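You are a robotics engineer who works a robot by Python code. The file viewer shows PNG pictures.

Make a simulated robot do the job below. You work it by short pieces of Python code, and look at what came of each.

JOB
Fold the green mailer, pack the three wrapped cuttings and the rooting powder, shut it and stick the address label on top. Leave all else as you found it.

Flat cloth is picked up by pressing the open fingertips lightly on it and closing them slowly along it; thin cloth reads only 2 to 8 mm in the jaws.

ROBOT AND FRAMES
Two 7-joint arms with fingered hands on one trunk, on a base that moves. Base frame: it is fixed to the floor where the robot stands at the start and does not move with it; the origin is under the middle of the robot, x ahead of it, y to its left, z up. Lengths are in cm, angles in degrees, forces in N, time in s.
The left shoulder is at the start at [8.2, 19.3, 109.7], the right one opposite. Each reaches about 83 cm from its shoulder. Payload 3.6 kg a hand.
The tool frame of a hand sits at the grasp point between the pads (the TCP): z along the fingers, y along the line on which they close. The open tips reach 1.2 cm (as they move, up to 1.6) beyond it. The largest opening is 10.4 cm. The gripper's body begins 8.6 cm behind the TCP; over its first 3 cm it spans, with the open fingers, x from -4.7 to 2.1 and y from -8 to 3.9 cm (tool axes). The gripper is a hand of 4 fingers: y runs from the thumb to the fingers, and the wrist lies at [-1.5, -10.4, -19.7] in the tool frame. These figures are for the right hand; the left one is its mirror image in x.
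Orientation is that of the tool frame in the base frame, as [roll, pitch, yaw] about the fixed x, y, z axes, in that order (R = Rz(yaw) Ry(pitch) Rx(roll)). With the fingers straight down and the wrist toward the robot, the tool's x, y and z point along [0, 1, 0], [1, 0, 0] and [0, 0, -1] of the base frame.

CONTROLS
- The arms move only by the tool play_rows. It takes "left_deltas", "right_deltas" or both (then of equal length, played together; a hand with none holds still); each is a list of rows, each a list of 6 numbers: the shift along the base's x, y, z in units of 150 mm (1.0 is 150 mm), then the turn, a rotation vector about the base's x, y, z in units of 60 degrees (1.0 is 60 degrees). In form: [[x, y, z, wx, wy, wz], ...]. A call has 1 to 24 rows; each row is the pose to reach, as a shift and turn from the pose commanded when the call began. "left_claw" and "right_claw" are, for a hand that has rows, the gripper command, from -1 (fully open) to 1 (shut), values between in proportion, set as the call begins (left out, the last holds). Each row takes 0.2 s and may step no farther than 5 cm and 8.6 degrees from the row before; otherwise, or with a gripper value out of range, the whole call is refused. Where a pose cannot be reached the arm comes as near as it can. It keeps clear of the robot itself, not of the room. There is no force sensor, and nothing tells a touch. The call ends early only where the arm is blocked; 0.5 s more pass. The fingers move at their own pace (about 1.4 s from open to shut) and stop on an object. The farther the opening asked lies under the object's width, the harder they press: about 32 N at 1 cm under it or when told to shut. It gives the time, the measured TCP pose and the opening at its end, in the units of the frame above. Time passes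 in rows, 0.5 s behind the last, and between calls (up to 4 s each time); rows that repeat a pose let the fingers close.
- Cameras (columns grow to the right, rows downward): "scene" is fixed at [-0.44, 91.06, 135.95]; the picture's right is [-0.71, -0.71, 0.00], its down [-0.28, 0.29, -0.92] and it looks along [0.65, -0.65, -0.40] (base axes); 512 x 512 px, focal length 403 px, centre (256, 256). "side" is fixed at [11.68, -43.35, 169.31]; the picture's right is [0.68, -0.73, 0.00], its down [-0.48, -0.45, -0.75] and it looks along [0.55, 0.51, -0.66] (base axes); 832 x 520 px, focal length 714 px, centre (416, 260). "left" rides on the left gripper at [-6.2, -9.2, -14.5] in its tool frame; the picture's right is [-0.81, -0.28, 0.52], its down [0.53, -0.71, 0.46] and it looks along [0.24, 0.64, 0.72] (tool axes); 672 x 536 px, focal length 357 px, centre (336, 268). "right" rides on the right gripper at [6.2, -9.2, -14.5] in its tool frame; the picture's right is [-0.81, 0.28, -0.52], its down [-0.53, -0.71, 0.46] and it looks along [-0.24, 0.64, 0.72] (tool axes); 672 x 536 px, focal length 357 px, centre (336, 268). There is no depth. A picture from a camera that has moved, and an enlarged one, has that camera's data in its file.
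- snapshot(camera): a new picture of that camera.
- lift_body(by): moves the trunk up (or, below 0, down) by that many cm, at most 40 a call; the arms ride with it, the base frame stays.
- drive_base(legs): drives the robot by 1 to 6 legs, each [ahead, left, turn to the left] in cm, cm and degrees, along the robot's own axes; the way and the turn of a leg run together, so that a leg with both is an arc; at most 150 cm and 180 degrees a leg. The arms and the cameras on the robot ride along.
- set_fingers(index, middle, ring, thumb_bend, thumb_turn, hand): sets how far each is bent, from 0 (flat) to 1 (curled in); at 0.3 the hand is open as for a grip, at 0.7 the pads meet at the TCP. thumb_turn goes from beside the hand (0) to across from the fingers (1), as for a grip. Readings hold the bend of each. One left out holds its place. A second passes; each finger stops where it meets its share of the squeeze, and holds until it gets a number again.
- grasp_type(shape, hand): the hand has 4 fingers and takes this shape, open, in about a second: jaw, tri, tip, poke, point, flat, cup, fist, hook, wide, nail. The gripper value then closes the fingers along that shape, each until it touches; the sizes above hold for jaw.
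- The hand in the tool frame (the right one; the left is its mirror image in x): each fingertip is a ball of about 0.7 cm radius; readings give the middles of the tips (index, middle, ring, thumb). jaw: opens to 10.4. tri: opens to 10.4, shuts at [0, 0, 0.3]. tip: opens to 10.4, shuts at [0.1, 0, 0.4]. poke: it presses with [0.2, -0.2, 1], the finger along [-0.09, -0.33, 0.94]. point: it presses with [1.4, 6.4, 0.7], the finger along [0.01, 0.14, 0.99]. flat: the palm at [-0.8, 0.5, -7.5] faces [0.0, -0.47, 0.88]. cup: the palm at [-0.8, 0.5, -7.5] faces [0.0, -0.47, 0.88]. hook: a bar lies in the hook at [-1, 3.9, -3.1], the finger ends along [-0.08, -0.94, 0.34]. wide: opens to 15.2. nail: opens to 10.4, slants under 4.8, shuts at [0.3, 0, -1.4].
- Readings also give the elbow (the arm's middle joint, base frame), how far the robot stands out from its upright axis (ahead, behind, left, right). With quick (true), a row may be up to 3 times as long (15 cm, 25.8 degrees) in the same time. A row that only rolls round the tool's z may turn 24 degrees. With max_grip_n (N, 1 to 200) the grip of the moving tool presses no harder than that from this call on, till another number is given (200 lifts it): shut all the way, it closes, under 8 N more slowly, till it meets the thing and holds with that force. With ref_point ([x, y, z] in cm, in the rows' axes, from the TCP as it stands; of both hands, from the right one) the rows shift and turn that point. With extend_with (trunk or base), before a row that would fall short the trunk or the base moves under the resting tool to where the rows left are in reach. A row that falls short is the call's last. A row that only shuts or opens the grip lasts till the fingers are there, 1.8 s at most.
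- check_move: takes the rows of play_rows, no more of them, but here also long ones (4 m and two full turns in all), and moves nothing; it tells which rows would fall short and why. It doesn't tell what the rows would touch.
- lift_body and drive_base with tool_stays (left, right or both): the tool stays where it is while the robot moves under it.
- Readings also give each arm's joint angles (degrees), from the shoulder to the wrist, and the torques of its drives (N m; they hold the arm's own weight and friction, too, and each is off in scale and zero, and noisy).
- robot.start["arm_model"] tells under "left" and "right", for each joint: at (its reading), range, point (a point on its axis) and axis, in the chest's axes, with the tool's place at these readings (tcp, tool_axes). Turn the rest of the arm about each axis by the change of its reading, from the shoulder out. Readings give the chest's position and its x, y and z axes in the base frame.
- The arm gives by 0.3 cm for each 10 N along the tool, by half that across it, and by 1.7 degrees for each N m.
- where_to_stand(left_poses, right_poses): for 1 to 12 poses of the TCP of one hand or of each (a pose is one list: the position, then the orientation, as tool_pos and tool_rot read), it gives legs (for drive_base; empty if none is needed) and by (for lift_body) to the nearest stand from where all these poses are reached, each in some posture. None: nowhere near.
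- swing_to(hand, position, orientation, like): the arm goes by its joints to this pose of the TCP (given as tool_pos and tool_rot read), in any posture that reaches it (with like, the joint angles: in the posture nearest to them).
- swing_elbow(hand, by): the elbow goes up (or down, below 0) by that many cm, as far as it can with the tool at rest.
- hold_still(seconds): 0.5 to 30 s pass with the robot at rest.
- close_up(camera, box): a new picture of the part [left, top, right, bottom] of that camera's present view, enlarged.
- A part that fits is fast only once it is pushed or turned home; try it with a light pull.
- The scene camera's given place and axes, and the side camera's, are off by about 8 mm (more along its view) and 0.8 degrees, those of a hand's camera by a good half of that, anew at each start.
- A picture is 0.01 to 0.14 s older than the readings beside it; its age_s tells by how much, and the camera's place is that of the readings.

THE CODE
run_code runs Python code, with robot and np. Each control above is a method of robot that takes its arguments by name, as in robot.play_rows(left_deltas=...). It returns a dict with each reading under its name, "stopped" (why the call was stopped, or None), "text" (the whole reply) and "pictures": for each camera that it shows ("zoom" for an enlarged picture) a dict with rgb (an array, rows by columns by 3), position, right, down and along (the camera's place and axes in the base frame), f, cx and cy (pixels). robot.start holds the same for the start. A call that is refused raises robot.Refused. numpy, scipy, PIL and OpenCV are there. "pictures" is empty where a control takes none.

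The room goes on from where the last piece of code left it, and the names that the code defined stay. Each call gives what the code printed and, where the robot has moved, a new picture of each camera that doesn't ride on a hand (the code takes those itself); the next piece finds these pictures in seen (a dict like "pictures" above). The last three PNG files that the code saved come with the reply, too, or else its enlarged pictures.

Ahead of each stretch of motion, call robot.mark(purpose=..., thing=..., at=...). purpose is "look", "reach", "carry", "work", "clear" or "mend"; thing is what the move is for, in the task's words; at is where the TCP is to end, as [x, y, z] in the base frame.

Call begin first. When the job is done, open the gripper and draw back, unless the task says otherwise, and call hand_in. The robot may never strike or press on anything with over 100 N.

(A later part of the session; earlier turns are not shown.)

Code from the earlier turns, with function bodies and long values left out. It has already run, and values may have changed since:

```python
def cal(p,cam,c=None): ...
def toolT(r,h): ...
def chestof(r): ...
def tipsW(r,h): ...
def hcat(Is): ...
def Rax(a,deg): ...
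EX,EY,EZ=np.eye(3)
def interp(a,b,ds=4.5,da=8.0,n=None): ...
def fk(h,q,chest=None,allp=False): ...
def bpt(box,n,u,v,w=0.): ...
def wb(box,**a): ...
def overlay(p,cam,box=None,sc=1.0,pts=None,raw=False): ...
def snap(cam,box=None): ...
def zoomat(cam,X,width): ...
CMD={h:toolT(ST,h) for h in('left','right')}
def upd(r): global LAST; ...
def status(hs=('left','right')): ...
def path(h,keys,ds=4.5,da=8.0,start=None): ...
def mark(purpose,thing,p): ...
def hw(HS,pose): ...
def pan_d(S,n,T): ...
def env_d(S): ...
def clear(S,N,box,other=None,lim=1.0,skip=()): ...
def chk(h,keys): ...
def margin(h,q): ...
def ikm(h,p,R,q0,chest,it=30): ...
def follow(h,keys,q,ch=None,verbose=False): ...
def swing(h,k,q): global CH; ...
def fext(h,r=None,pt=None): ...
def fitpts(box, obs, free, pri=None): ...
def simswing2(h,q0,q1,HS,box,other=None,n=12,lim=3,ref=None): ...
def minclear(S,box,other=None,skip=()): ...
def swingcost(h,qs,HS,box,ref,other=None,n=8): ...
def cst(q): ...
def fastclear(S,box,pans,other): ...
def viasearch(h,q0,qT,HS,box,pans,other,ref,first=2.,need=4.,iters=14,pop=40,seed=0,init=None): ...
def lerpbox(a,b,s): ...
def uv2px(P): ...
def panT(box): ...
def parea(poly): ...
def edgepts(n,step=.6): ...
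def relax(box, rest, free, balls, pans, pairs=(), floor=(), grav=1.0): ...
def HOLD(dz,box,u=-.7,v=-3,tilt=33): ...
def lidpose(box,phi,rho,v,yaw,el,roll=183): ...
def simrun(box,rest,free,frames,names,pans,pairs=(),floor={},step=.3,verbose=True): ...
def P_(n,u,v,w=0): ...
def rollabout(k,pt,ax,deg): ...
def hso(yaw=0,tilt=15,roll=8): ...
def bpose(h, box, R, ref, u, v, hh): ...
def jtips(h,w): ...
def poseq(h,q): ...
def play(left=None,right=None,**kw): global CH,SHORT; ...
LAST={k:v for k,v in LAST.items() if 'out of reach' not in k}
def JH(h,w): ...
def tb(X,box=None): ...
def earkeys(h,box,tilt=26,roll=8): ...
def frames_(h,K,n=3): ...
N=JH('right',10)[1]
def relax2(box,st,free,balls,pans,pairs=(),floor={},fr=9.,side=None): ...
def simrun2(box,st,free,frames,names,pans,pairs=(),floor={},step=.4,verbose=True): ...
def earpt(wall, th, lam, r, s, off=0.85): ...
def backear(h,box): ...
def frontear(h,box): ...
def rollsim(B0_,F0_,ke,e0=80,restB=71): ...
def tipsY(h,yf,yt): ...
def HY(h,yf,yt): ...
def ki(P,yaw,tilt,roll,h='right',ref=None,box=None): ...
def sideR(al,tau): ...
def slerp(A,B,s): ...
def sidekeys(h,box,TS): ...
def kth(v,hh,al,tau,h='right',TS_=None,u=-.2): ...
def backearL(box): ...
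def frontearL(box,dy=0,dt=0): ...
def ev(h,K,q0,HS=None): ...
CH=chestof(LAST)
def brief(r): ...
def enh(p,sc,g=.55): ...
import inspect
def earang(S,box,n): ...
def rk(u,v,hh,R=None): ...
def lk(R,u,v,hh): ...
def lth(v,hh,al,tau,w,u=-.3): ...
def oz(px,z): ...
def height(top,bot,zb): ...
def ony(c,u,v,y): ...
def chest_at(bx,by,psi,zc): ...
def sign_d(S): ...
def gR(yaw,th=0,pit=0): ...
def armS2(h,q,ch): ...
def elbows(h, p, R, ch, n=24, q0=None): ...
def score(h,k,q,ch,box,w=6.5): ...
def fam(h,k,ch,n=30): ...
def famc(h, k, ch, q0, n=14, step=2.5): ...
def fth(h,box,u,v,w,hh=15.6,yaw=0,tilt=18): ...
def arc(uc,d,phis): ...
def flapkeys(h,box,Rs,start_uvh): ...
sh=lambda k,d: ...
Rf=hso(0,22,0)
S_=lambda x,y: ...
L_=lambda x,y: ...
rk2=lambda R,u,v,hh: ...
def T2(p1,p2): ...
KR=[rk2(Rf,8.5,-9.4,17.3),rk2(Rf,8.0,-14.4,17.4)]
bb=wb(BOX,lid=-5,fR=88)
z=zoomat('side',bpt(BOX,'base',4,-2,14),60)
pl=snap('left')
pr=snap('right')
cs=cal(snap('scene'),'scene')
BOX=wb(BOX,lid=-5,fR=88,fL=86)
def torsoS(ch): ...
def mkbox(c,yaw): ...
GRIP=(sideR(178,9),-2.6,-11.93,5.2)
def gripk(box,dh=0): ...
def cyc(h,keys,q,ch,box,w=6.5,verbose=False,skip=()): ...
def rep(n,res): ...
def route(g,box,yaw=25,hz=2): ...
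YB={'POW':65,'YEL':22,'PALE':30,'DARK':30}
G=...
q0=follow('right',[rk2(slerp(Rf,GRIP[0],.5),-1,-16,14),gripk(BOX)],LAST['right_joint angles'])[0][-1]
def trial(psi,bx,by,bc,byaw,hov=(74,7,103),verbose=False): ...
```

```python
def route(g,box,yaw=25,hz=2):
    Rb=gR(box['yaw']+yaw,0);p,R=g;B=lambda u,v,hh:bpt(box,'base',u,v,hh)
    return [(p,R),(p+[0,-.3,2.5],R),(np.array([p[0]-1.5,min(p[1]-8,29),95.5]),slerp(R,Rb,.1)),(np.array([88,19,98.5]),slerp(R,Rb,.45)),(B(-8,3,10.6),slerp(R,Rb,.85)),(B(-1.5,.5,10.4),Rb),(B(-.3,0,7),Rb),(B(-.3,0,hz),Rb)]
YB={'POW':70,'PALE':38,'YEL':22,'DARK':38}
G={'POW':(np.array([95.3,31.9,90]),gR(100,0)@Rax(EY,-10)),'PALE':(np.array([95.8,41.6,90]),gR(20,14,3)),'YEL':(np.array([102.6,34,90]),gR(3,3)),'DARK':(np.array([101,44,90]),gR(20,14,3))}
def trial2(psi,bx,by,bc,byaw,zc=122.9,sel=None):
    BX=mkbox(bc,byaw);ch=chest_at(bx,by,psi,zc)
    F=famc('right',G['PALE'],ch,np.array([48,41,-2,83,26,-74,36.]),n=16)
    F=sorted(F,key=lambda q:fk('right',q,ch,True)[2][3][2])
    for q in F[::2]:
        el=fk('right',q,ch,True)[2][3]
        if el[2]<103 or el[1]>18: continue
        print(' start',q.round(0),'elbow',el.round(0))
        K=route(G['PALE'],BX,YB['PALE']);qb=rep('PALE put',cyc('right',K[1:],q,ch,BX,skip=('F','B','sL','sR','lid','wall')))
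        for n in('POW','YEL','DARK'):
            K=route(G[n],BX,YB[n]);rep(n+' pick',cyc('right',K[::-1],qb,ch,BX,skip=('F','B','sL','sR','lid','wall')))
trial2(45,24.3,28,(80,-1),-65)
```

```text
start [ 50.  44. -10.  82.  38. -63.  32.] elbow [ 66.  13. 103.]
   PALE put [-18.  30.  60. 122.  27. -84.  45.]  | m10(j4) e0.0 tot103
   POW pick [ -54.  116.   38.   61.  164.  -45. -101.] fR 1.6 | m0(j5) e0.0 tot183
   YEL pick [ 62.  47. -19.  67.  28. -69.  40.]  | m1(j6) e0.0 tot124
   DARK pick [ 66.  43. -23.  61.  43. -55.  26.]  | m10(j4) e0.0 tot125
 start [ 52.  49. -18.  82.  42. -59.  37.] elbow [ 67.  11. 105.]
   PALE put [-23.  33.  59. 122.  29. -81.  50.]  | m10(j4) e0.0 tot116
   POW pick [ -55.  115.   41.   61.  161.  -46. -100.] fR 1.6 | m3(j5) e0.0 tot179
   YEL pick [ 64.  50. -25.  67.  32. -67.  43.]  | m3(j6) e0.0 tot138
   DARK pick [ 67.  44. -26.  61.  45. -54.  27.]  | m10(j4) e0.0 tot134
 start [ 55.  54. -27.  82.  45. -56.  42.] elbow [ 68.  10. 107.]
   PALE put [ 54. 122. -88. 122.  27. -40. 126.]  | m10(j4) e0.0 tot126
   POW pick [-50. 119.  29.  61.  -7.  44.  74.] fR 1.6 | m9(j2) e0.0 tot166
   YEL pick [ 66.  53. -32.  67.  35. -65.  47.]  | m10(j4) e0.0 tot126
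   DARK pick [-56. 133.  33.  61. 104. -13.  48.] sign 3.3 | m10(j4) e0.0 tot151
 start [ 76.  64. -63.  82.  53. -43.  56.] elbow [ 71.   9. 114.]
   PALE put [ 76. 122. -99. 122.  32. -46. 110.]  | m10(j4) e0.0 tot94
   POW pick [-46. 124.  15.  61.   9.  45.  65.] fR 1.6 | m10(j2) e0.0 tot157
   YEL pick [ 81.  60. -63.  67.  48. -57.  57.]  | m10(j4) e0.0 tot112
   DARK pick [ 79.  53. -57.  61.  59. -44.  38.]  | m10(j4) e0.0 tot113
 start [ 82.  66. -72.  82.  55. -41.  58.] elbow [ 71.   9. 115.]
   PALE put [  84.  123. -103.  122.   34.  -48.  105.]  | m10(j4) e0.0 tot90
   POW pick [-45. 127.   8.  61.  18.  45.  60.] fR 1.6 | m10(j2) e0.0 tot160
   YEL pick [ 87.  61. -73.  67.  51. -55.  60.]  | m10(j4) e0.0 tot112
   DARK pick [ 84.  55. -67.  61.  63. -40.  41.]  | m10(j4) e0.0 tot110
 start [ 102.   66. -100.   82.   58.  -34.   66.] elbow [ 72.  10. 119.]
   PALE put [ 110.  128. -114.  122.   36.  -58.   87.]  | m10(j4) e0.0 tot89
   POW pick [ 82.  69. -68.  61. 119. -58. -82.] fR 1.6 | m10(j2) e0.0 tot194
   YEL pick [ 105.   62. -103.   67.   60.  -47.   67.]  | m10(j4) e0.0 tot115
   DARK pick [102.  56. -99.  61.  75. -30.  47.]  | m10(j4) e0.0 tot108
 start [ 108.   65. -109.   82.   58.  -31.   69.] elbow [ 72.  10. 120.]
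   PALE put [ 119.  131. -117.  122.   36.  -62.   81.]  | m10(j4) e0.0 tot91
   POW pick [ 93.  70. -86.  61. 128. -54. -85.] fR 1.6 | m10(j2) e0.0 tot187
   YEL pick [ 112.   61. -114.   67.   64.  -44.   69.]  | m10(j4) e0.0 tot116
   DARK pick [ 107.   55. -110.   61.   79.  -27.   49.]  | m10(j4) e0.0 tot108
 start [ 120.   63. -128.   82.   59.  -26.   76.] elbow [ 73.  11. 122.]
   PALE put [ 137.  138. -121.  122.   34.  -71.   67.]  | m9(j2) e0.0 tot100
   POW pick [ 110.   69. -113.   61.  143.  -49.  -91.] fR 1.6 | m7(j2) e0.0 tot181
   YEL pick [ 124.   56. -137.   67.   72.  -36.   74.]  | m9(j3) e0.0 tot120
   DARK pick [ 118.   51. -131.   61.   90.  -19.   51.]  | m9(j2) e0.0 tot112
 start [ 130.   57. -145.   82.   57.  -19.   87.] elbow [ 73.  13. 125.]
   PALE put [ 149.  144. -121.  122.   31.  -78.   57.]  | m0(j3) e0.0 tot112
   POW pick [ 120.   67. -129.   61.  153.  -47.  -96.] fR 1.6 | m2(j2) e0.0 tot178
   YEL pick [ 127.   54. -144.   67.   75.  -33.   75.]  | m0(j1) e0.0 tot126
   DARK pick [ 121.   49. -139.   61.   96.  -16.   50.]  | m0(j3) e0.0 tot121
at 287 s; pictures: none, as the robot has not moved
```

```python
BX=mkbox((82,-5),-65)
KRa=[rk2(slerp(Rf,GRIP[0],.25),1.5,-16.5,16.5),rk2(slerp(Rf,GRIP[0],.7),-3,-14.5,13),rk2(GRIP[0],-2.8,-12.1,9.8),gripk(BOX)]
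rr=path('right',KRa,ds=4)
print([clear(hw(JH('right',3.2),k),N,BOX,lim=1.2) for k in rr])
def slidekeys(b0,b1,n=8,dh=.3):
    return [mkbox(b0['c']+(b1['c']-b0['c'])*s+np.array([0,-3])*np.sin(np.pi*s)*0,b0['yaw']+(b1['yaw']-b0['yaw'])*s) for s in np.arange(1,n+1)/n]
SB=slidekeys(BOX,BX);KS_=[gripk(b_,.3) for b_ in SB]
Q,mm,we,tot=follow('right',KRa+KS_,LAST['right_joint angles'],verbose=True);print(mm.round(0))
HOV=(np.array([76,2.,102]),gR(22,0,20));q=rep('hover',cyc('right',[gripk(BX,5),HOV],Q[-1],CH,BX,3,skip=('sR',)))
for s in np.linspace(.1,1,10):
    ch=chest_at(9.9+(24.3-9.9)*np.sin(s*np.pi/2),-3+(27+3)*s,45*s,122.9);q,e,P=ikm('right',*HOV,q,ch);S=armS2('right',q,ch)
    print(q.round(0),round(e,1),P[3].round(0),'tbl %.1f'%env_d(S)['table'].min())
# left parking
KLp=[lk(sideR(177,12),-1.2,3,6),lk(sideR(175,14),-3.2,7,12),(np.array([42,14,104.]),gR(-55,0,25))]
Ql,mm,we,tot=follow('left',KLp,LAST['left_joint angles'],verbose=True)
print([clear(hw(JH('left',0),k),N,BOX,lim=1.5) for k in path('left',KLp)])
print(chk('right',KRa+KS_+[gripk(BX,5),HOV]),chk('left',KLp))
```

```text
['', '', '', '', '', '', '', '', '', '', '', 'fR:0.93(ring1)', 'fR:0.89(ring1)', '', '', '', 'sR:1.20(idx2) iR:1.11(midT)', 'oR:1.04(th2) iR:1.11(idx2)']
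   [ 30.  37.  15. 116.  95. -78.  11.] e 0.0 elb [ 21. -42.  98.] wr [ 46. -41. 113.]
   [ 36.  42.   3. 123.  93. -89. -23.] e 0.0 elb [ 24. -43. 100.] wr [ 46. -35. 117.]
   [ 44.  41. -13. 129.  81. -93. -42.] e 0.0 elb [ 27. -42. 101.] wr [ 46. -28. 117.]
   [ 38.  40. -14. 126.  76. -89. -48.] e 0.0 elb [ 25. -42.  99.] wr [ 46. -28. 113.]
   [ 40.  38. -15. 125.  70. -88. -41.] e 0.0 elb [ 26. -41.  99.] wr [ 47. -27. 113.]
   [ 42.  35. -17. 123.  64. -87. -34.] e 0.0 elb [ 27. -40.  99.] wr [ 48. -26. 113.]
   [ 45.  32. -19. 121.  56. -86. -27.] e 0.0 elb [ 28. -38.  98.] wr [ 49. -24. 113.]
   [ 48.  28. -22. 118.  48. -86. -20.] e 0.0 elb [ 30. -36.  98.] wr [ 50. -22. 113.]
   [ 51.  24. -24. 114.  39. -86. -14.] e 0.0 elb [ 32. -34.  98.] wr [ 52. -20. 113.]
   [ 55.  19. -27. 109.  31. -86.  -7.] e 0.0 elb [ 34. -31.  98.] wr [ 54. -17. 113.]
   [ 59.  14. -29. 101.  23. -86.  -1.] e 0.0 elb [ 36. -28.  99.] wr [ 56. -14. 113.]
   [ 63.   8. -30.  91.  15. -84.   5.] e 0.0 elb [ 38. -25. 100.] wr [ 59. -11. 113.]
[ 96.  31. 117.  15.  68.  22. 124.]
   hover [ 70.  -3. -29.  83.  11. -69.  12.] fR 2.2 F 3.3 | m20(j2) e0.0 tot28
[ 64.   6. -24.  97.  13. -75.  12.] 0.0 [ 42. -19. 100.] tbl 6.9
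[ 57.  14. -18. 109.  16. -80.  13.] 0.0 [ 43. -19.  98.] tbl 4.7
[ 50.  22. -10. 119.  20. -82.  14.] 0.0 [ 44. -19.  97.] tbl 3.3
[ 40.  29.   0. 127.  25. -84.  14.] 0.0 [ 45. -18.  97.] tbl 2.7
[ 29.  34.  14. 134.  32. -83.  14.] 0.0 [ 44. -18.  97.] tbl 2.8
[ 16.  34.  32. 138.  39. -81.  11.] 0.0 [ 43. -17.  97.] tbl 3.4
[  5.  31.  49. 140.  48. -80.   5.] 0.0 [ 42. -14.  97.] tbl 4.2
[ -3.  26.  64. 139.  57. -79.  -2.] 0.0 [ 40. -10.  97.] tbl 5.0
[ -8.  21.  78. 136.  65. -79.  -9.] 0.0 [40. -7. 98.] tbl 5.9
[-12.  18.  88. 131.  72. -79. -17.] 0.0 [39. -3. 98.] tbl 6.7
   [ 50.  27. -35. 126.  59. -86. -34.] e 0.0 elb [31. 29. 98.] wr [ 46.  10. 113.]
   [ 52.  33. -25. 135.  70. -90. -29.] e 0.0 elb [ 31.  32. 100.] wr [ 44.  14. 119.]
   [  8.  39.  29. 144.  89. -75. -21.] e 4.0 elb [12. 37. 99.] wr [ 34.  31. 117.]
['fL:1.20(wrist)', '', '', '', '', '', '', '', '']
every row is in reach left hand would fall short: row 3 (row 3: joint 4 at its end (1 is at the shoulder); short by 6.9 cm and 20.0 degrees; the last pose is in reach with the trunk moved by 5.0 cm; with extend_with the robot looks for a place from whi
at 287 s; pictures: scene, side
```

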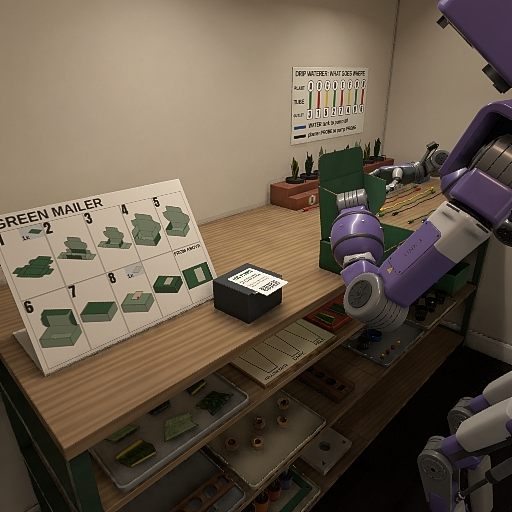

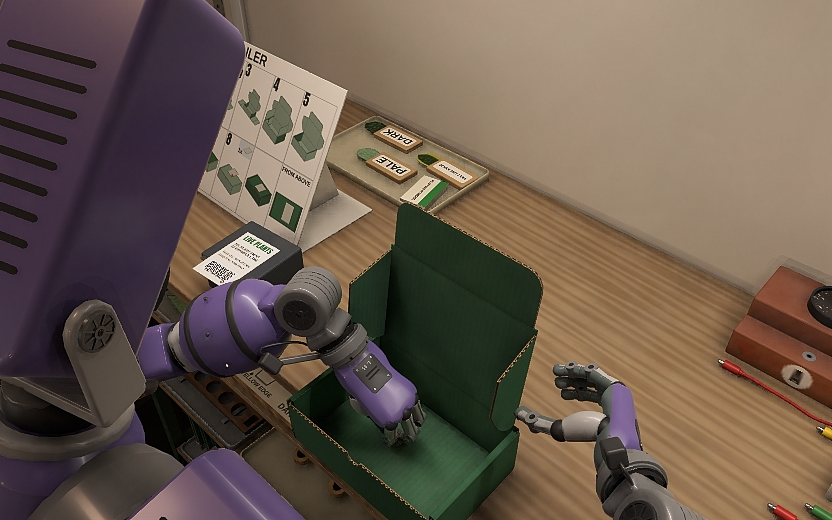

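```python
KLp=[lk(sideR(177,12),-1.4,3,6),lk(sideR(173,15),-3.4,8,12),lk(sideR(158,20),-3.5,23,15)]
Ql,mm,we,tot=follow('left',KLp,LAST['left_joint angles'],verbose=True)
print([clear(hw(JH('left',0),k),N,BOX,lim=1.5) for k in path('left',KLp)],chk('left',KLp))
HOV=(np.array([77,2.,106]),gR(22,0,22));q=rep('hover',cyc('right',[gripk(BX,5),HOV],Q[-1],CH,BX,3,skip=('sR',)))
for s in np.linspace(.1,1,10):
    ch=chest_at(9.9+(24.3-9.9)*np.sin(s*np.pi/2),-3+(27+3)*s,45*s,122.9);q,e,P=ikm('right',*HOV,q,ch);S=armS2('right',q,ch)
    print(q.round(0),round(e,1),P[3].round(0),'tbl %.1f'%env_d(S)['table'].min())
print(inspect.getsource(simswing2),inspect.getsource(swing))
```

```text
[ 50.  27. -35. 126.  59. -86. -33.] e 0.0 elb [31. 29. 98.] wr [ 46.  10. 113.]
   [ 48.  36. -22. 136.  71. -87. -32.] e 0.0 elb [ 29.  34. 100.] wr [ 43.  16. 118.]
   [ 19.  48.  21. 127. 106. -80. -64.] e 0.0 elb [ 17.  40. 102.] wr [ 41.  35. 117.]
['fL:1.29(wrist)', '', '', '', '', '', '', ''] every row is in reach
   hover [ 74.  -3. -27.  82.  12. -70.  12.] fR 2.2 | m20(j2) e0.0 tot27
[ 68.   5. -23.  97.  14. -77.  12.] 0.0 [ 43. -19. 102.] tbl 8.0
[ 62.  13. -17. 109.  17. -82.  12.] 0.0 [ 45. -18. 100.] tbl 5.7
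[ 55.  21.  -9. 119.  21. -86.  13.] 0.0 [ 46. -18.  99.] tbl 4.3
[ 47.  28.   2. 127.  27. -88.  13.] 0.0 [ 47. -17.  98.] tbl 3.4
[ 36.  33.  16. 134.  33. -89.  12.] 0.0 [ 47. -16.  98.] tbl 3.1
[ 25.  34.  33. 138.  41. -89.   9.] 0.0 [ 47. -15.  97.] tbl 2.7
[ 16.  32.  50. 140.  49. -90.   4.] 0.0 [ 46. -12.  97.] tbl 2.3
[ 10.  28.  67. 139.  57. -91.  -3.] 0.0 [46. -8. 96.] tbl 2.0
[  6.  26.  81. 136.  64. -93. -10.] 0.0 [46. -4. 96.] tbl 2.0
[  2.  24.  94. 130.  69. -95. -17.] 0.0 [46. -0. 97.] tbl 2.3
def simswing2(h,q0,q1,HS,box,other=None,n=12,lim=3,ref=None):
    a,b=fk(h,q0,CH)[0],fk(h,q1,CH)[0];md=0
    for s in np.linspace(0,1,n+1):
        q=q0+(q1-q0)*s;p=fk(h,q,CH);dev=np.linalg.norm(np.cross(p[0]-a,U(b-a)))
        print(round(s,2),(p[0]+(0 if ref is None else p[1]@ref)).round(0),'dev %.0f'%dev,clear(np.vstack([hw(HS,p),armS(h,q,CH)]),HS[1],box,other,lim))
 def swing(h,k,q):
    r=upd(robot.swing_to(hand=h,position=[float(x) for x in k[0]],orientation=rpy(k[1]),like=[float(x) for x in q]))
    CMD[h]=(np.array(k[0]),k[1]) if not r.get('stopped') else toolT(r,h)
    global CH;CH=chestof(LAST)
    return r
at 287 s; pictures: scene, side
```

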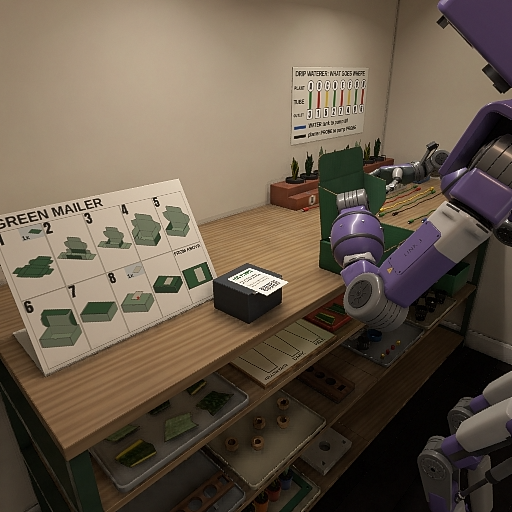

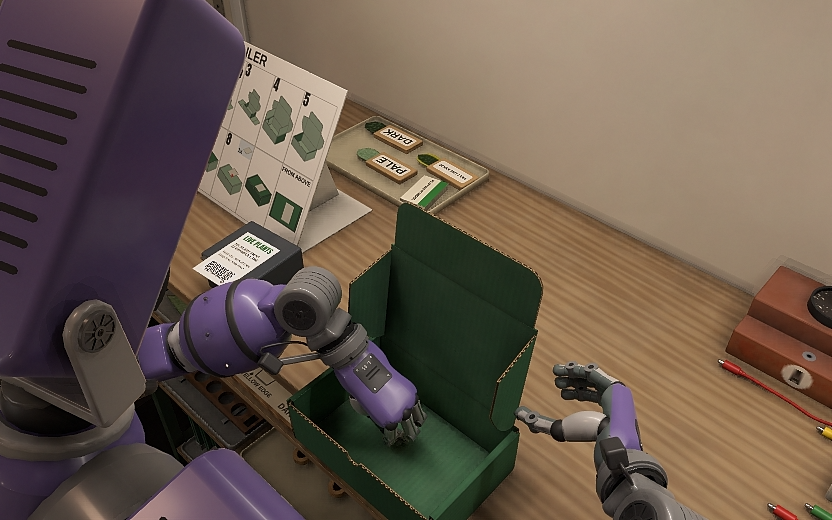

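```python
KRa=[rk2(slerp(Rf,GRIP[0],.25),1.0,-16.5,16.5),rk2(slerp(Rf,GRIP[0],.7),-3.6,-14.7,13),rk2(GRIP[0],-3.1,-12.1,9.8),gripk(BOX)]
rr=path('right',KRa,ds=4);rl=path('left',KLp,ds=3.2)
mark('reach','green mailer (right wall)',KRa[-1][0])
r=play(right=rr,left=rl,right_claw=1-2*3.4/15.2)
print(tb(tipsW(LAST,'right')).round(2).tolist(),fext('right')[0],LAST['left_joint angles'])
z=zoomat('side',bpt(BOX,'base',2,-2,10),56);pr=snap('right')
overlay(z,'side',BOX,1.4).save('a.png');hcat([overlay(snap('left'),'left',BOX),overlay(pr,'right',BOX)]).save('b.png')
```

```text
[[-3.16, -9.52, 4.94], [-1.47, -9.54, 5.22], [0.1, -9.45, 5.88], [-2.55, -14.41, 4.96]] [-0.1  -0.44  4.76] [20.2, 44.9, 22.0, 126.9, 104.8, -83.6, -63.1]
at 292 s; pictures: scene, side, a.png, b.png
```

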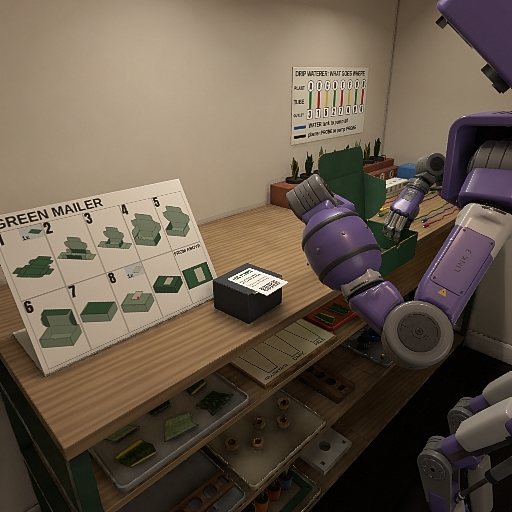

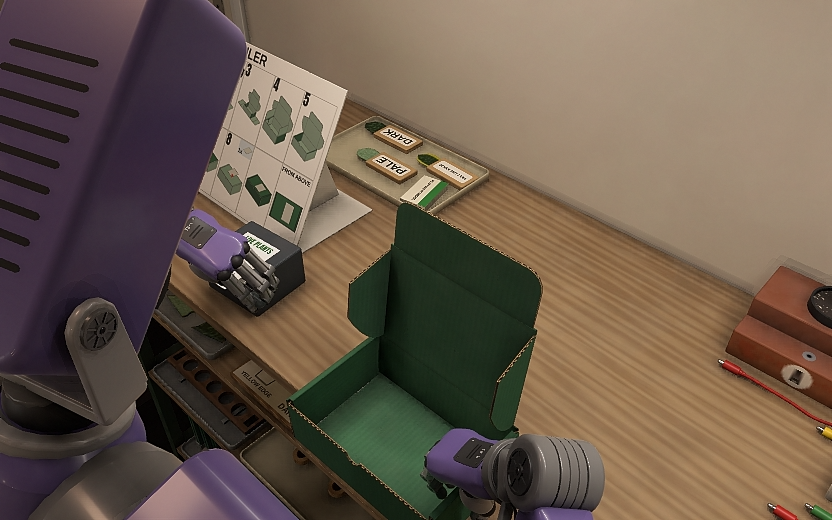

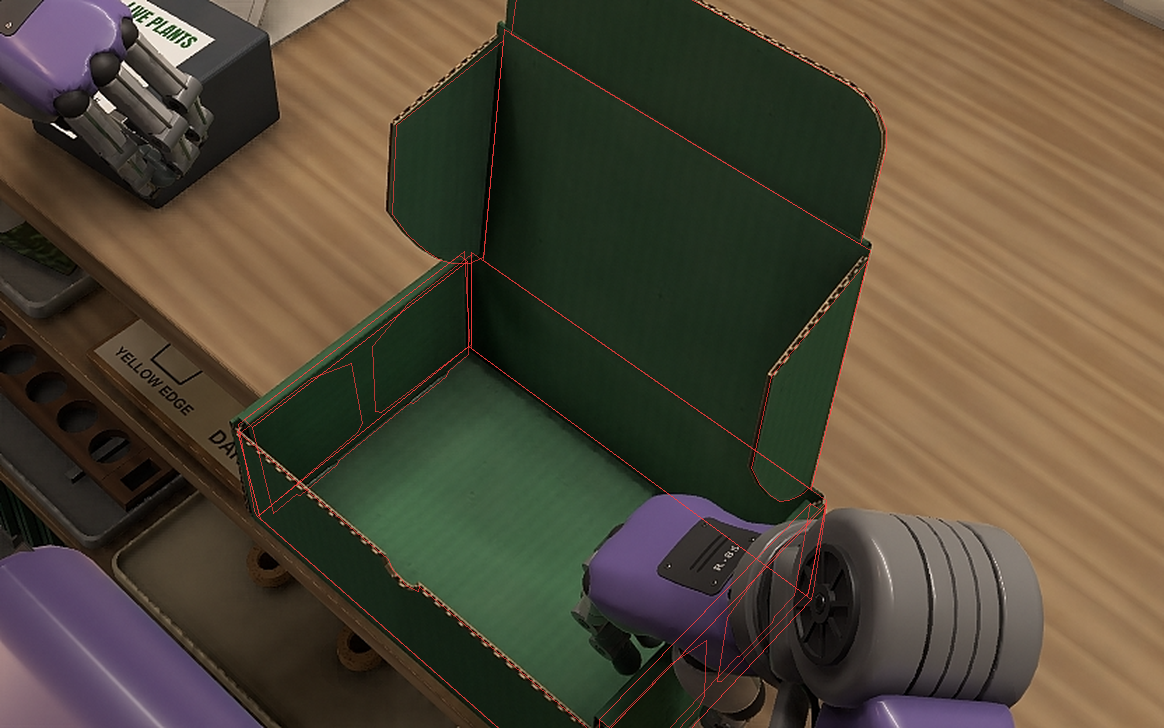

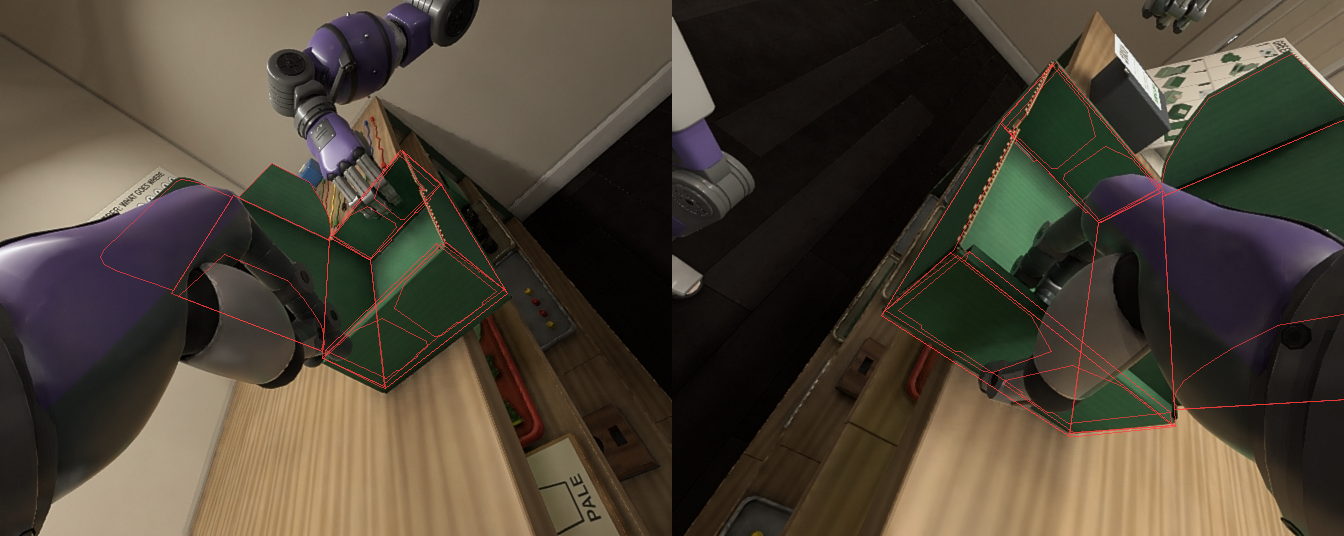

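```python
mark('carry','green mailer',KS_[-1][0])
r=play(right=[CMD['right']],right_claw=1.0,max_grip_n=24)
print(LAST['right_grip_width'],LAST['t'],tb(tipsW(LAST,'right')).round(2).tolist(),fext('right')[0])
if LAST['right_grip_width']<1.9:
    ss=np.array([.03,.09,.17,.26,.35,.44,.53,.62,.71,.8,.88,.94,.98,1,1])
    rows=[gripk(mkbox(BOX['c']+(BX['c']-BOX['c'])*s,BOX['yaw']+(BX['yaw']-BOX['yaw'])*s),.3 if i<14 else 0) for i,s in enumerate(ss)]
    r=play(right=rows)
    print(LAST['right_grip_width'],fext('right')[0],LAST['right_joint angles'],LAST['right_elbow'])
    z=zoomat('side',bpt(BX,'base',2,0,10),56);pr=snap('right')
    overlay(z,'side',BX,1.4).save('a.png');hcat([overlay(snap('left'),'left',BX),overlay(pr,'right',BX)]).save('b.png')
```

```text
0.41 293.9 [[-2.9, -11.11, 4.87], [-1.45, -11.31, 5.18], [0.02, -11.47, 5.77], [-2.67, -13.02, 5.06]] [-0.51 -0.26  4.3 ]
0.3 [-2.61 -0.06  6.08] [65.8, 12.3, -35.9, 91.6, 19.4, -82.1, 9.9] [38.35, -27.22, 100.58]
at 297 s; pictures: scene, side, a.png, b.png
```

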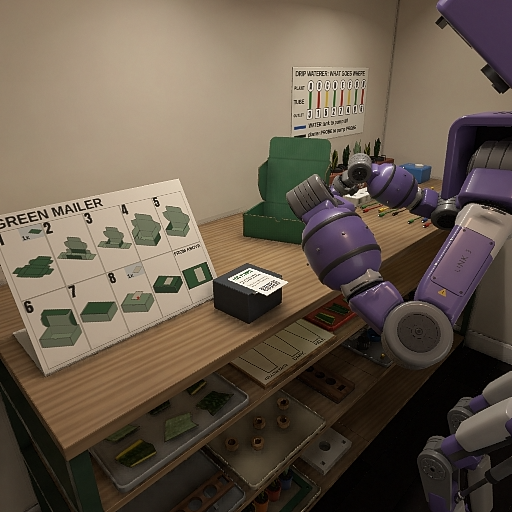

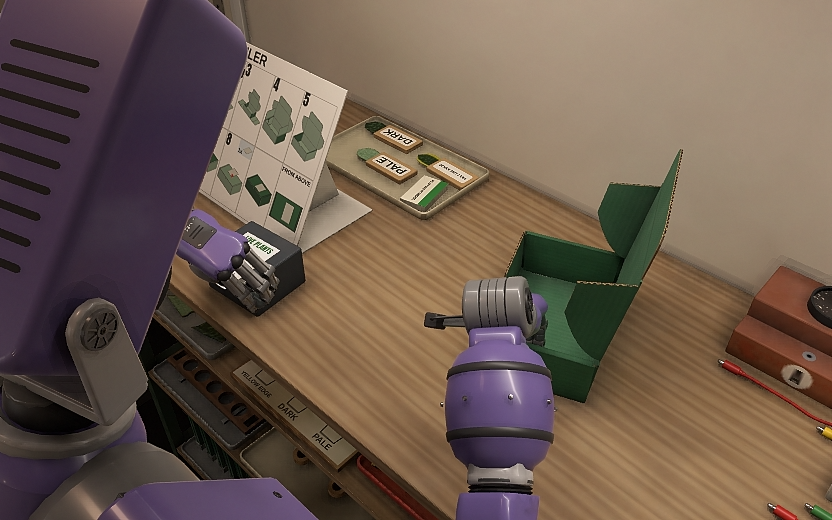

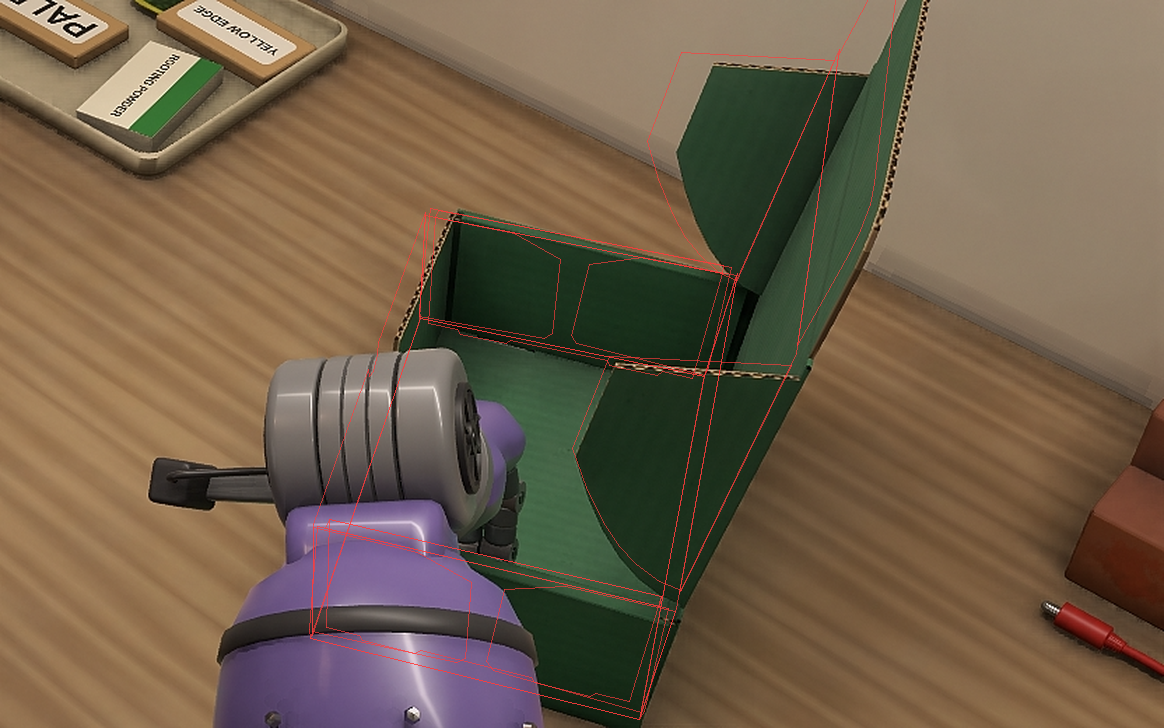

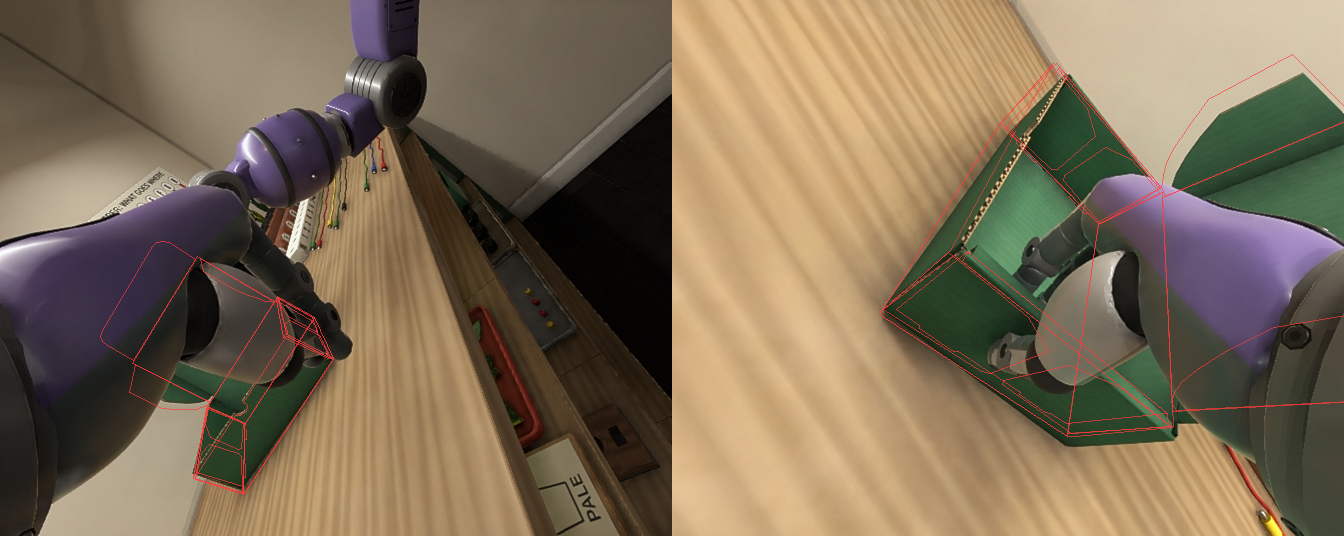

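```python
S_=lambda x,y:np.array([x,y])/1.4
obs=[(z,'side','fL',(27.88,17.85),S_(714,65)),(z,'side','fL',(22.27,17.85),S_(677,154)),(z,'side','fR',(27.88,-17.85),S_(613,366)),(z,'side','fR',(22.27,-17.85),S_(577,458)),(z,'side','lid',(30.84,-11.11),S_(809,362)),
(z,'side','F',(-15.6,12.04),S_(455,216)),(z,'side','B',(15.6,-12.04),S_(680,612)),(pr,'right','F',(-15.6,12.04),np.array([1066-672,76])),(pr,'right','F',(-15.6,-12.04),np.array([962-672,250]))]
BOX=fitpts(BX,obs,['x','y','yaw','lid']);BX=BOX
STAND=(24.3,27,45)
def chain(q,verbose=False):
    mt=99
    for s in np.linspace(.1,1,10):
        ch=chest_at(9.9+(STAND[0]-9.9)*np.sin(s*np.pi/2),-3+(STAND[1]+3)*s,STAND[2]*s,122.9);q,e,P=ikm('right',*HOV,q,ch);mt=min(mt,env_d(armS2('right',q,ch))['table'].min())
    print('  after drive',q.round(0),round(e,1),P[3].round(0),'table %.1f'%mt)
    sk=('F','B','sL','sR','lid','wall')
    for n in G:
        K=route(G[n],BX,YB[n])
        q=rep(n+' pick',cyc('right',K[3::-1] if n=='POW' else K[::-1],q,ch,BX,skip=sk));q=rep(n+' put ',cyc('right',K[1:],q,ch,BX,skip=sk))
HOV=(np.array([77,3.,105]),gR(30,0,15))
qh=follow('right',[HOV],LAST['right_joint angles'])[0][-1]
F=sorted(famc('right',HOV,CH,qh,n=12),key=lambda q:fk('right',q,CH,True)[2][3][2])
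for q in F[::2]:
    el=fk('right',q,CH,True)[2][3]
    if 103<el[2]<122 and el[1]<-18: print(q.round(0),el.round(0));chain(q)
```

```text
{'x': np.float64(82.28), 'y': np.float64(-5.92), 'yaw': np.float64(-67.95), 'lid': np.float64(-4.79)} res [-0.08 -0.14  0.03 -0.17  0.12 -0.11  0.09 -0.14 -0.23  0.15  0.02 -0.07  0.1   0.34 -0.    0.04 -0.11  0.02]
[ 81.  -0. -32.  74.  26. -72.   7.] [ 44. -20. 108.]
  after drive [ -1.  29.  90. 126.  73. -99. -18.] 0.0 [47. -2. 98.] table 3.8
   POW pick [ 57.  50.  -7.  61.  78. -80. -77.]  | m19(j6) e0.0 tot112
   POW put  [ -9.  29.  72. 106.  47. -78.  -4.] fR 1.5 | m25(j6) e0.0 tot117
   PALE pick [ 51.  35.  -0.  81.  30. -68.  24.] table 2.8 fR 2.9 | m10(j6) e0.0 tot125
   PALE put  [ -5.  28.  65. 113.  22. -87.  32.]  | m12(j6) e0.0 tot93
   YEL pick [ 61.  39.  -8.  66.  19. -72.  34.] table 3.0 | m1(j6) e0.0 tot123
   YEL put  [ -5.  31.  60. 113.  14. -94.  50.]  | m3(j6) e0.0 tot111
   DARK pick [ 66.  38. -16.  60.  38. -58.  23.]  | m14(j6) e0.0 tot129
   DARK put  [-17.  33.  63. 113.  28. -82.  42.]  | m18(j6) e0.0 tot122
[ 87.   8. -47.  74.  36. -66.  17.] [ 45. -24. 110.]
  after drive [-17.  29.  90. 126.  80. -84. -15.] 0.0 [ 43.  -7. 102.] table 8.6
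   POW pick [ 60.  57. -23.  61.  91. -72. -76.]  | m19(j4) e0.0 tot137
   POW put  [-21.  32.  69. 106.  53. -69.   3.] fR 1.5 | m25(j4) e0.0 tot150
   PALE pick [ 53.  46. -16.  81.  39. -61.  36.] fR 2.9 | m16(j6) e0.0 tot144
   PALE put  [-20.  34.  62. 113.  29. -80.  45.]  | m18(j4) e0.0 tot115
   YEL pick [ 65.  48. -25.  66.  30. -68.  43.]  | m7(j6) e0.0 tot139
   YEL put  [-19.  38.  58. 113.  23. -90.  64.]  | m9(j6) e0.0 tot133
   DARK pick [-57. 135.  34.  60. 104. -13.  48.] sign 3.3 | m9(j1) e0.0 tot159
   DARK put  [ 53. 121. -89. 113.  31. -33. 123.]  | m13(j2) e0.0 tot151
[ 96.  13. -63.  74.  45. -59.  27.] [ 46. -27. 114.]
  after drive [ 62. 147. -92. 126.  50.  17.  51.] 2.2 [ 45.  -7. 141.] table 18.3
   POW pick [-45. 132.   1.  61.  29.  47.  56.]  | m6(j2) e0.0 tot112
   POW put  [  76.  125. -104.  106.   43.  -11.   72.] fR 1.5 | m12(j2) e0.0 tot129
   PALE pick [ 88.  65. -80.  81.  55. -39.  61.] fR 2.9 | m17(j2) e0.0 tot127
   PALE put  [  91.  124. -106.  113.   40.  -46.   96.]  | m17(j2) e0.0 tot91
   YEL pick [ 91.  60. -80.  66.  53. -53.  62.]  | m18(j4) e0.0 tot116
   YEL put  [  92.  120. -104.  113.   43.  -60.  108.]  | m18(j4) e0.0 tot102
   DARK pick [ 89.  54. -75.  60.  65. -39.  43.]  | m17(j2) e0.0 tot125
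   DARK put  [  88.  123. -105.  113.   40.  -45.   98.]  | m16(j2) e0.0 tot111
[105.  17. -79.  74.  53. -51.  35.] [ 46. -28. 119.]
  after drive [ 99. 147. -92. 126. 113. -25. -23.] 3.5 [ 39. -13. 128.] table 23.7
   POW pick [ 86.  68. -74.  61. 121. -56. -81.]  | m8(j2) e0.0 tot115
   POW put  [  89.  127. -108.  106.   59.  -18.   49.] fR 1.5 | m12(j2) e0.0 tot149
   PALE pick [100.  65. -98.  81.  57. -35.  66.] fR 2.6 | m16(j2) e0.0 tot127
   PALE put  [ 109.  127. -113.  113.   41.  -54.   84.]  | m16(j2) e0.0 tot91
   YEL pick [ 104.   60. -100.   66.   59.  -48.   66.]  | m18(j4) e0.0 tot117
   YEL put  [ 114.  124. -114.  113.   40.  -69.   97.]  | m18(j4) e0.0 tot103
   DARK pick [101.  54. -99.  60.  75. -31.  48.]  | m16(j2) e0.0 tot125
   DARK put  [ 112.  128. -113.  113.   40.  -55.   82.]  | m16(j2) e0.0 tot110
at 297 s; pictures: none, as the robot has not moved
```

```python
p,R=CMD['right']
mark('clear','green mailer',HOV[0])
r=play(right=[(p,R),(p+[0,0,2.5],R),(p+[-.2,.6,6],R)],right_claw=1-2*6.3/15.2)
qH,e,P=ikm('right',*HOV,np.array([84,4,-40,74,31,-69,12.]),CH)
simswing2('right',np.array(LAST['right_joint angles']),qH,JH('right',6.3),BOX,n=6,lim=2.5)
r=swing('right',HOV,qH);print(LAST['right_joint angles'],LAST['right_elbow'],r['stopped'])
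def arcleg(target):
    x,y,h=LAST['robot x, y, heading'];th=np.radians(target[2]-h);D=Rax(EZ,-h)[:2,:2]@(np.array(target[:2])-[x,y])
    v=Rax(EZ,-np.degrees(th)/2)[:2,:2]@D/(np.sinc(th/2/np.pi));return [float(v[0]),float(v[1]),float(np.degrees(th))]
leg=arcleg(STAND);print(leg,LAST['robot x, y, heading'])
mark('reach','rooting powder',HOV[0])
r=upd(robot.drive_base(legs=[[l/2 for l in leg]],tool_stays='right'));CH=chestof(LAST);CMD['left']=toolT(LAST,'left')
brief(r);status()
```

```text
0.0 [70. -7. 99.] dev 0 
0.17 [ 71.  -5. 100.] dev 0 
0.33 [ 73.  -4. 101.] dev 0 
0.5 [ 74.  -2. 102.] dev 0 
0.67 [ 75.  -0. 103.] dev 0 
0.83 [ 76.   1. 104.] dev 0 
1.0 [ 77.   3. 105.] dev 0 
[83.6, 2.8, -38.2, 73.8, 29.9, -69.3, 11.1] [44.17, -21.83, 108.67] None
[25.457839423368096, 22.78104120736944, 44.9] [9.9, -3.02, 0.1]
t: 305.1
left_tool_pos: [45.7, 44.33, 102.96]
left_grip_width: 0.0
left_bend: [0.73, 0.71, 0.71, 0.77, 1.0]
left_fingertips: [[-0.59, -0.28, 0.06], [1.07, 0.22, 0.42], [2.84, 0.27, -0.05], [0.05, 0.78, -0.37]]
right_tool_pos: [76.9, 3.27, 105.01]
right_grip_width: 6.3
right_bend: [0.46, 0.46, 0.46, 0.46, 1.0]
right_fingertips: [[0.52, 3.88, 0.43], [-1.08, 3.91, 0.38], [-2.79, 3.91, -0.02], [0.05, -3.96, 0.26]]
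left pos [ 45.7   44.33 102.96] dev [0. 0. 0.] rot dev [0. 0. 0.] w 0.0 
   q [ 20.4  45.   22.  126.9 104.9 -83.6 -63. ] tau [7.17 9.32 6.39 3.33 0.9  0.47 0.01] elb [10.66, 52.02, 100.44] 
   tips [[45.14, 44.27, 102.62], [46.84, 44.59, 103.01], [48.09, 45.5, 104.0], [45.86, 43.76, 103.59]]
right pos [ 76.9    3.27 105.01] dev [-0.1   0.27  0.01] rot dev [-0.04 -0.14  0.4 ] w 6.3 
   q [ 40.   51.6   1.9 127.8  47.1 -80.1  22.4] tau [ 8.33  8.82  7.23  2.11 -0.25  0.57 -0.07] elb [50.17, -24.18, 104.29] 
   tips [[79.96, 5.67, 105.6], [80.79, 4.3, 105.66], [81.56, 2.77, 106.05], [73.64, 1.41, 103.73]]
t 305.1 chest [23.71, 12.06, 122.87]
at 305 s; pictures: scene, side
```

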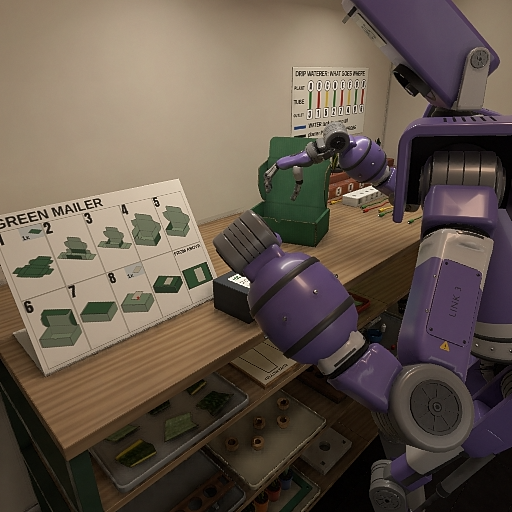

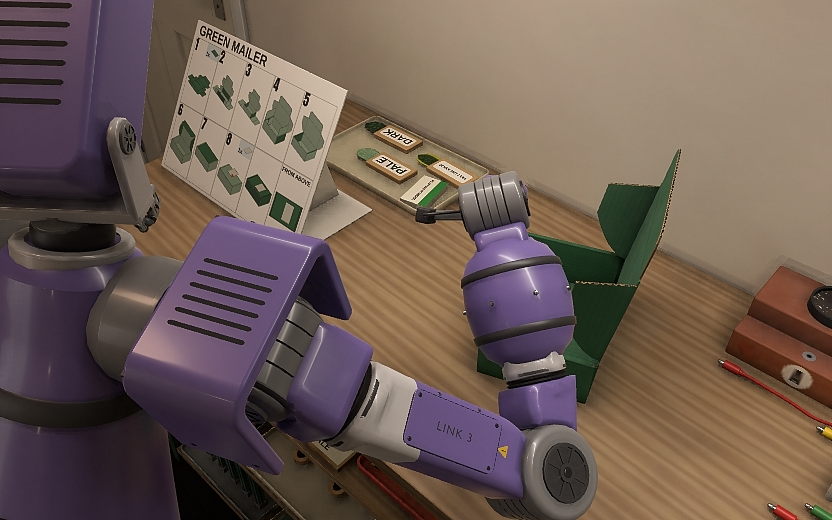

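```python
leg=arcleg(STAND);print(leg,LAST['robot x, y, heading'])
r=upd(robot.drive_base(legs=[leg],tool_stays='right'));CH=chestof(LAST);CMD['left']=toolT(LAST,'left');CMD['right']=toolT(LAST,'right')
print(r['stopped'],LAST['robot x, y, heading'],LAST['stands out']);status()
pr=snap('right');enh(pr,1.6,.8).save('b.png')
```

```text
[12.383424692952365, 11.76060216742861, 22.3] [20.59, 10.44, 22.7]
STOPPED: stopped in leg 1: the robot was blocked (the scanner: something stands in the base's way); the commanded pose is now the measured one
stopped in leg 1: the robot was blocked (the scanner: something stands in the base's way); the commanded pose is now the measured one [22.71, 19.41, 35.1] [41.2, 26.0, 49.9, 50.4]
left pos [ 40.5   57.53 102.95] dev [0. 0. 0.] rot dev [0. 0. 0.] w 0.0 
   q [ 20.4  45.   22.  126.9 104.9 -83.6 -63. ] tau [6.9  8.89 6.45 3.23 0.9  0.48 0.01] elb [4.88, 57.75, 100.83] 
   tips [[39.97, 57.36, 102.6], [41.56, 58.02, 103.01], [42.59, 59.17, 104.0], [40.77, 57.0, 103.58]]
right pos [ 76.81   3.51 105.03] dev [0. 0. 0.] rot dev [0. 0. 0.] w 6.3 
   q [  3.5  40.9  57.5 134.   62.9 -85.7   2.7] tau [ 1.84 10.41  5.89  2.08  0.06  0.66 -0.08] elb [46.32, -14.96, 100.87] 
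   tips [[79.86, 5.93, 105.62], [80.69, 4.56, 105.67], [81.48, 3.03, 106.05], [73.55, 1.64, 103.75]]
t 310.2 chest [25.78, 21.6, 122.94]
at 310 s; pictures: scene, side, b.png
```

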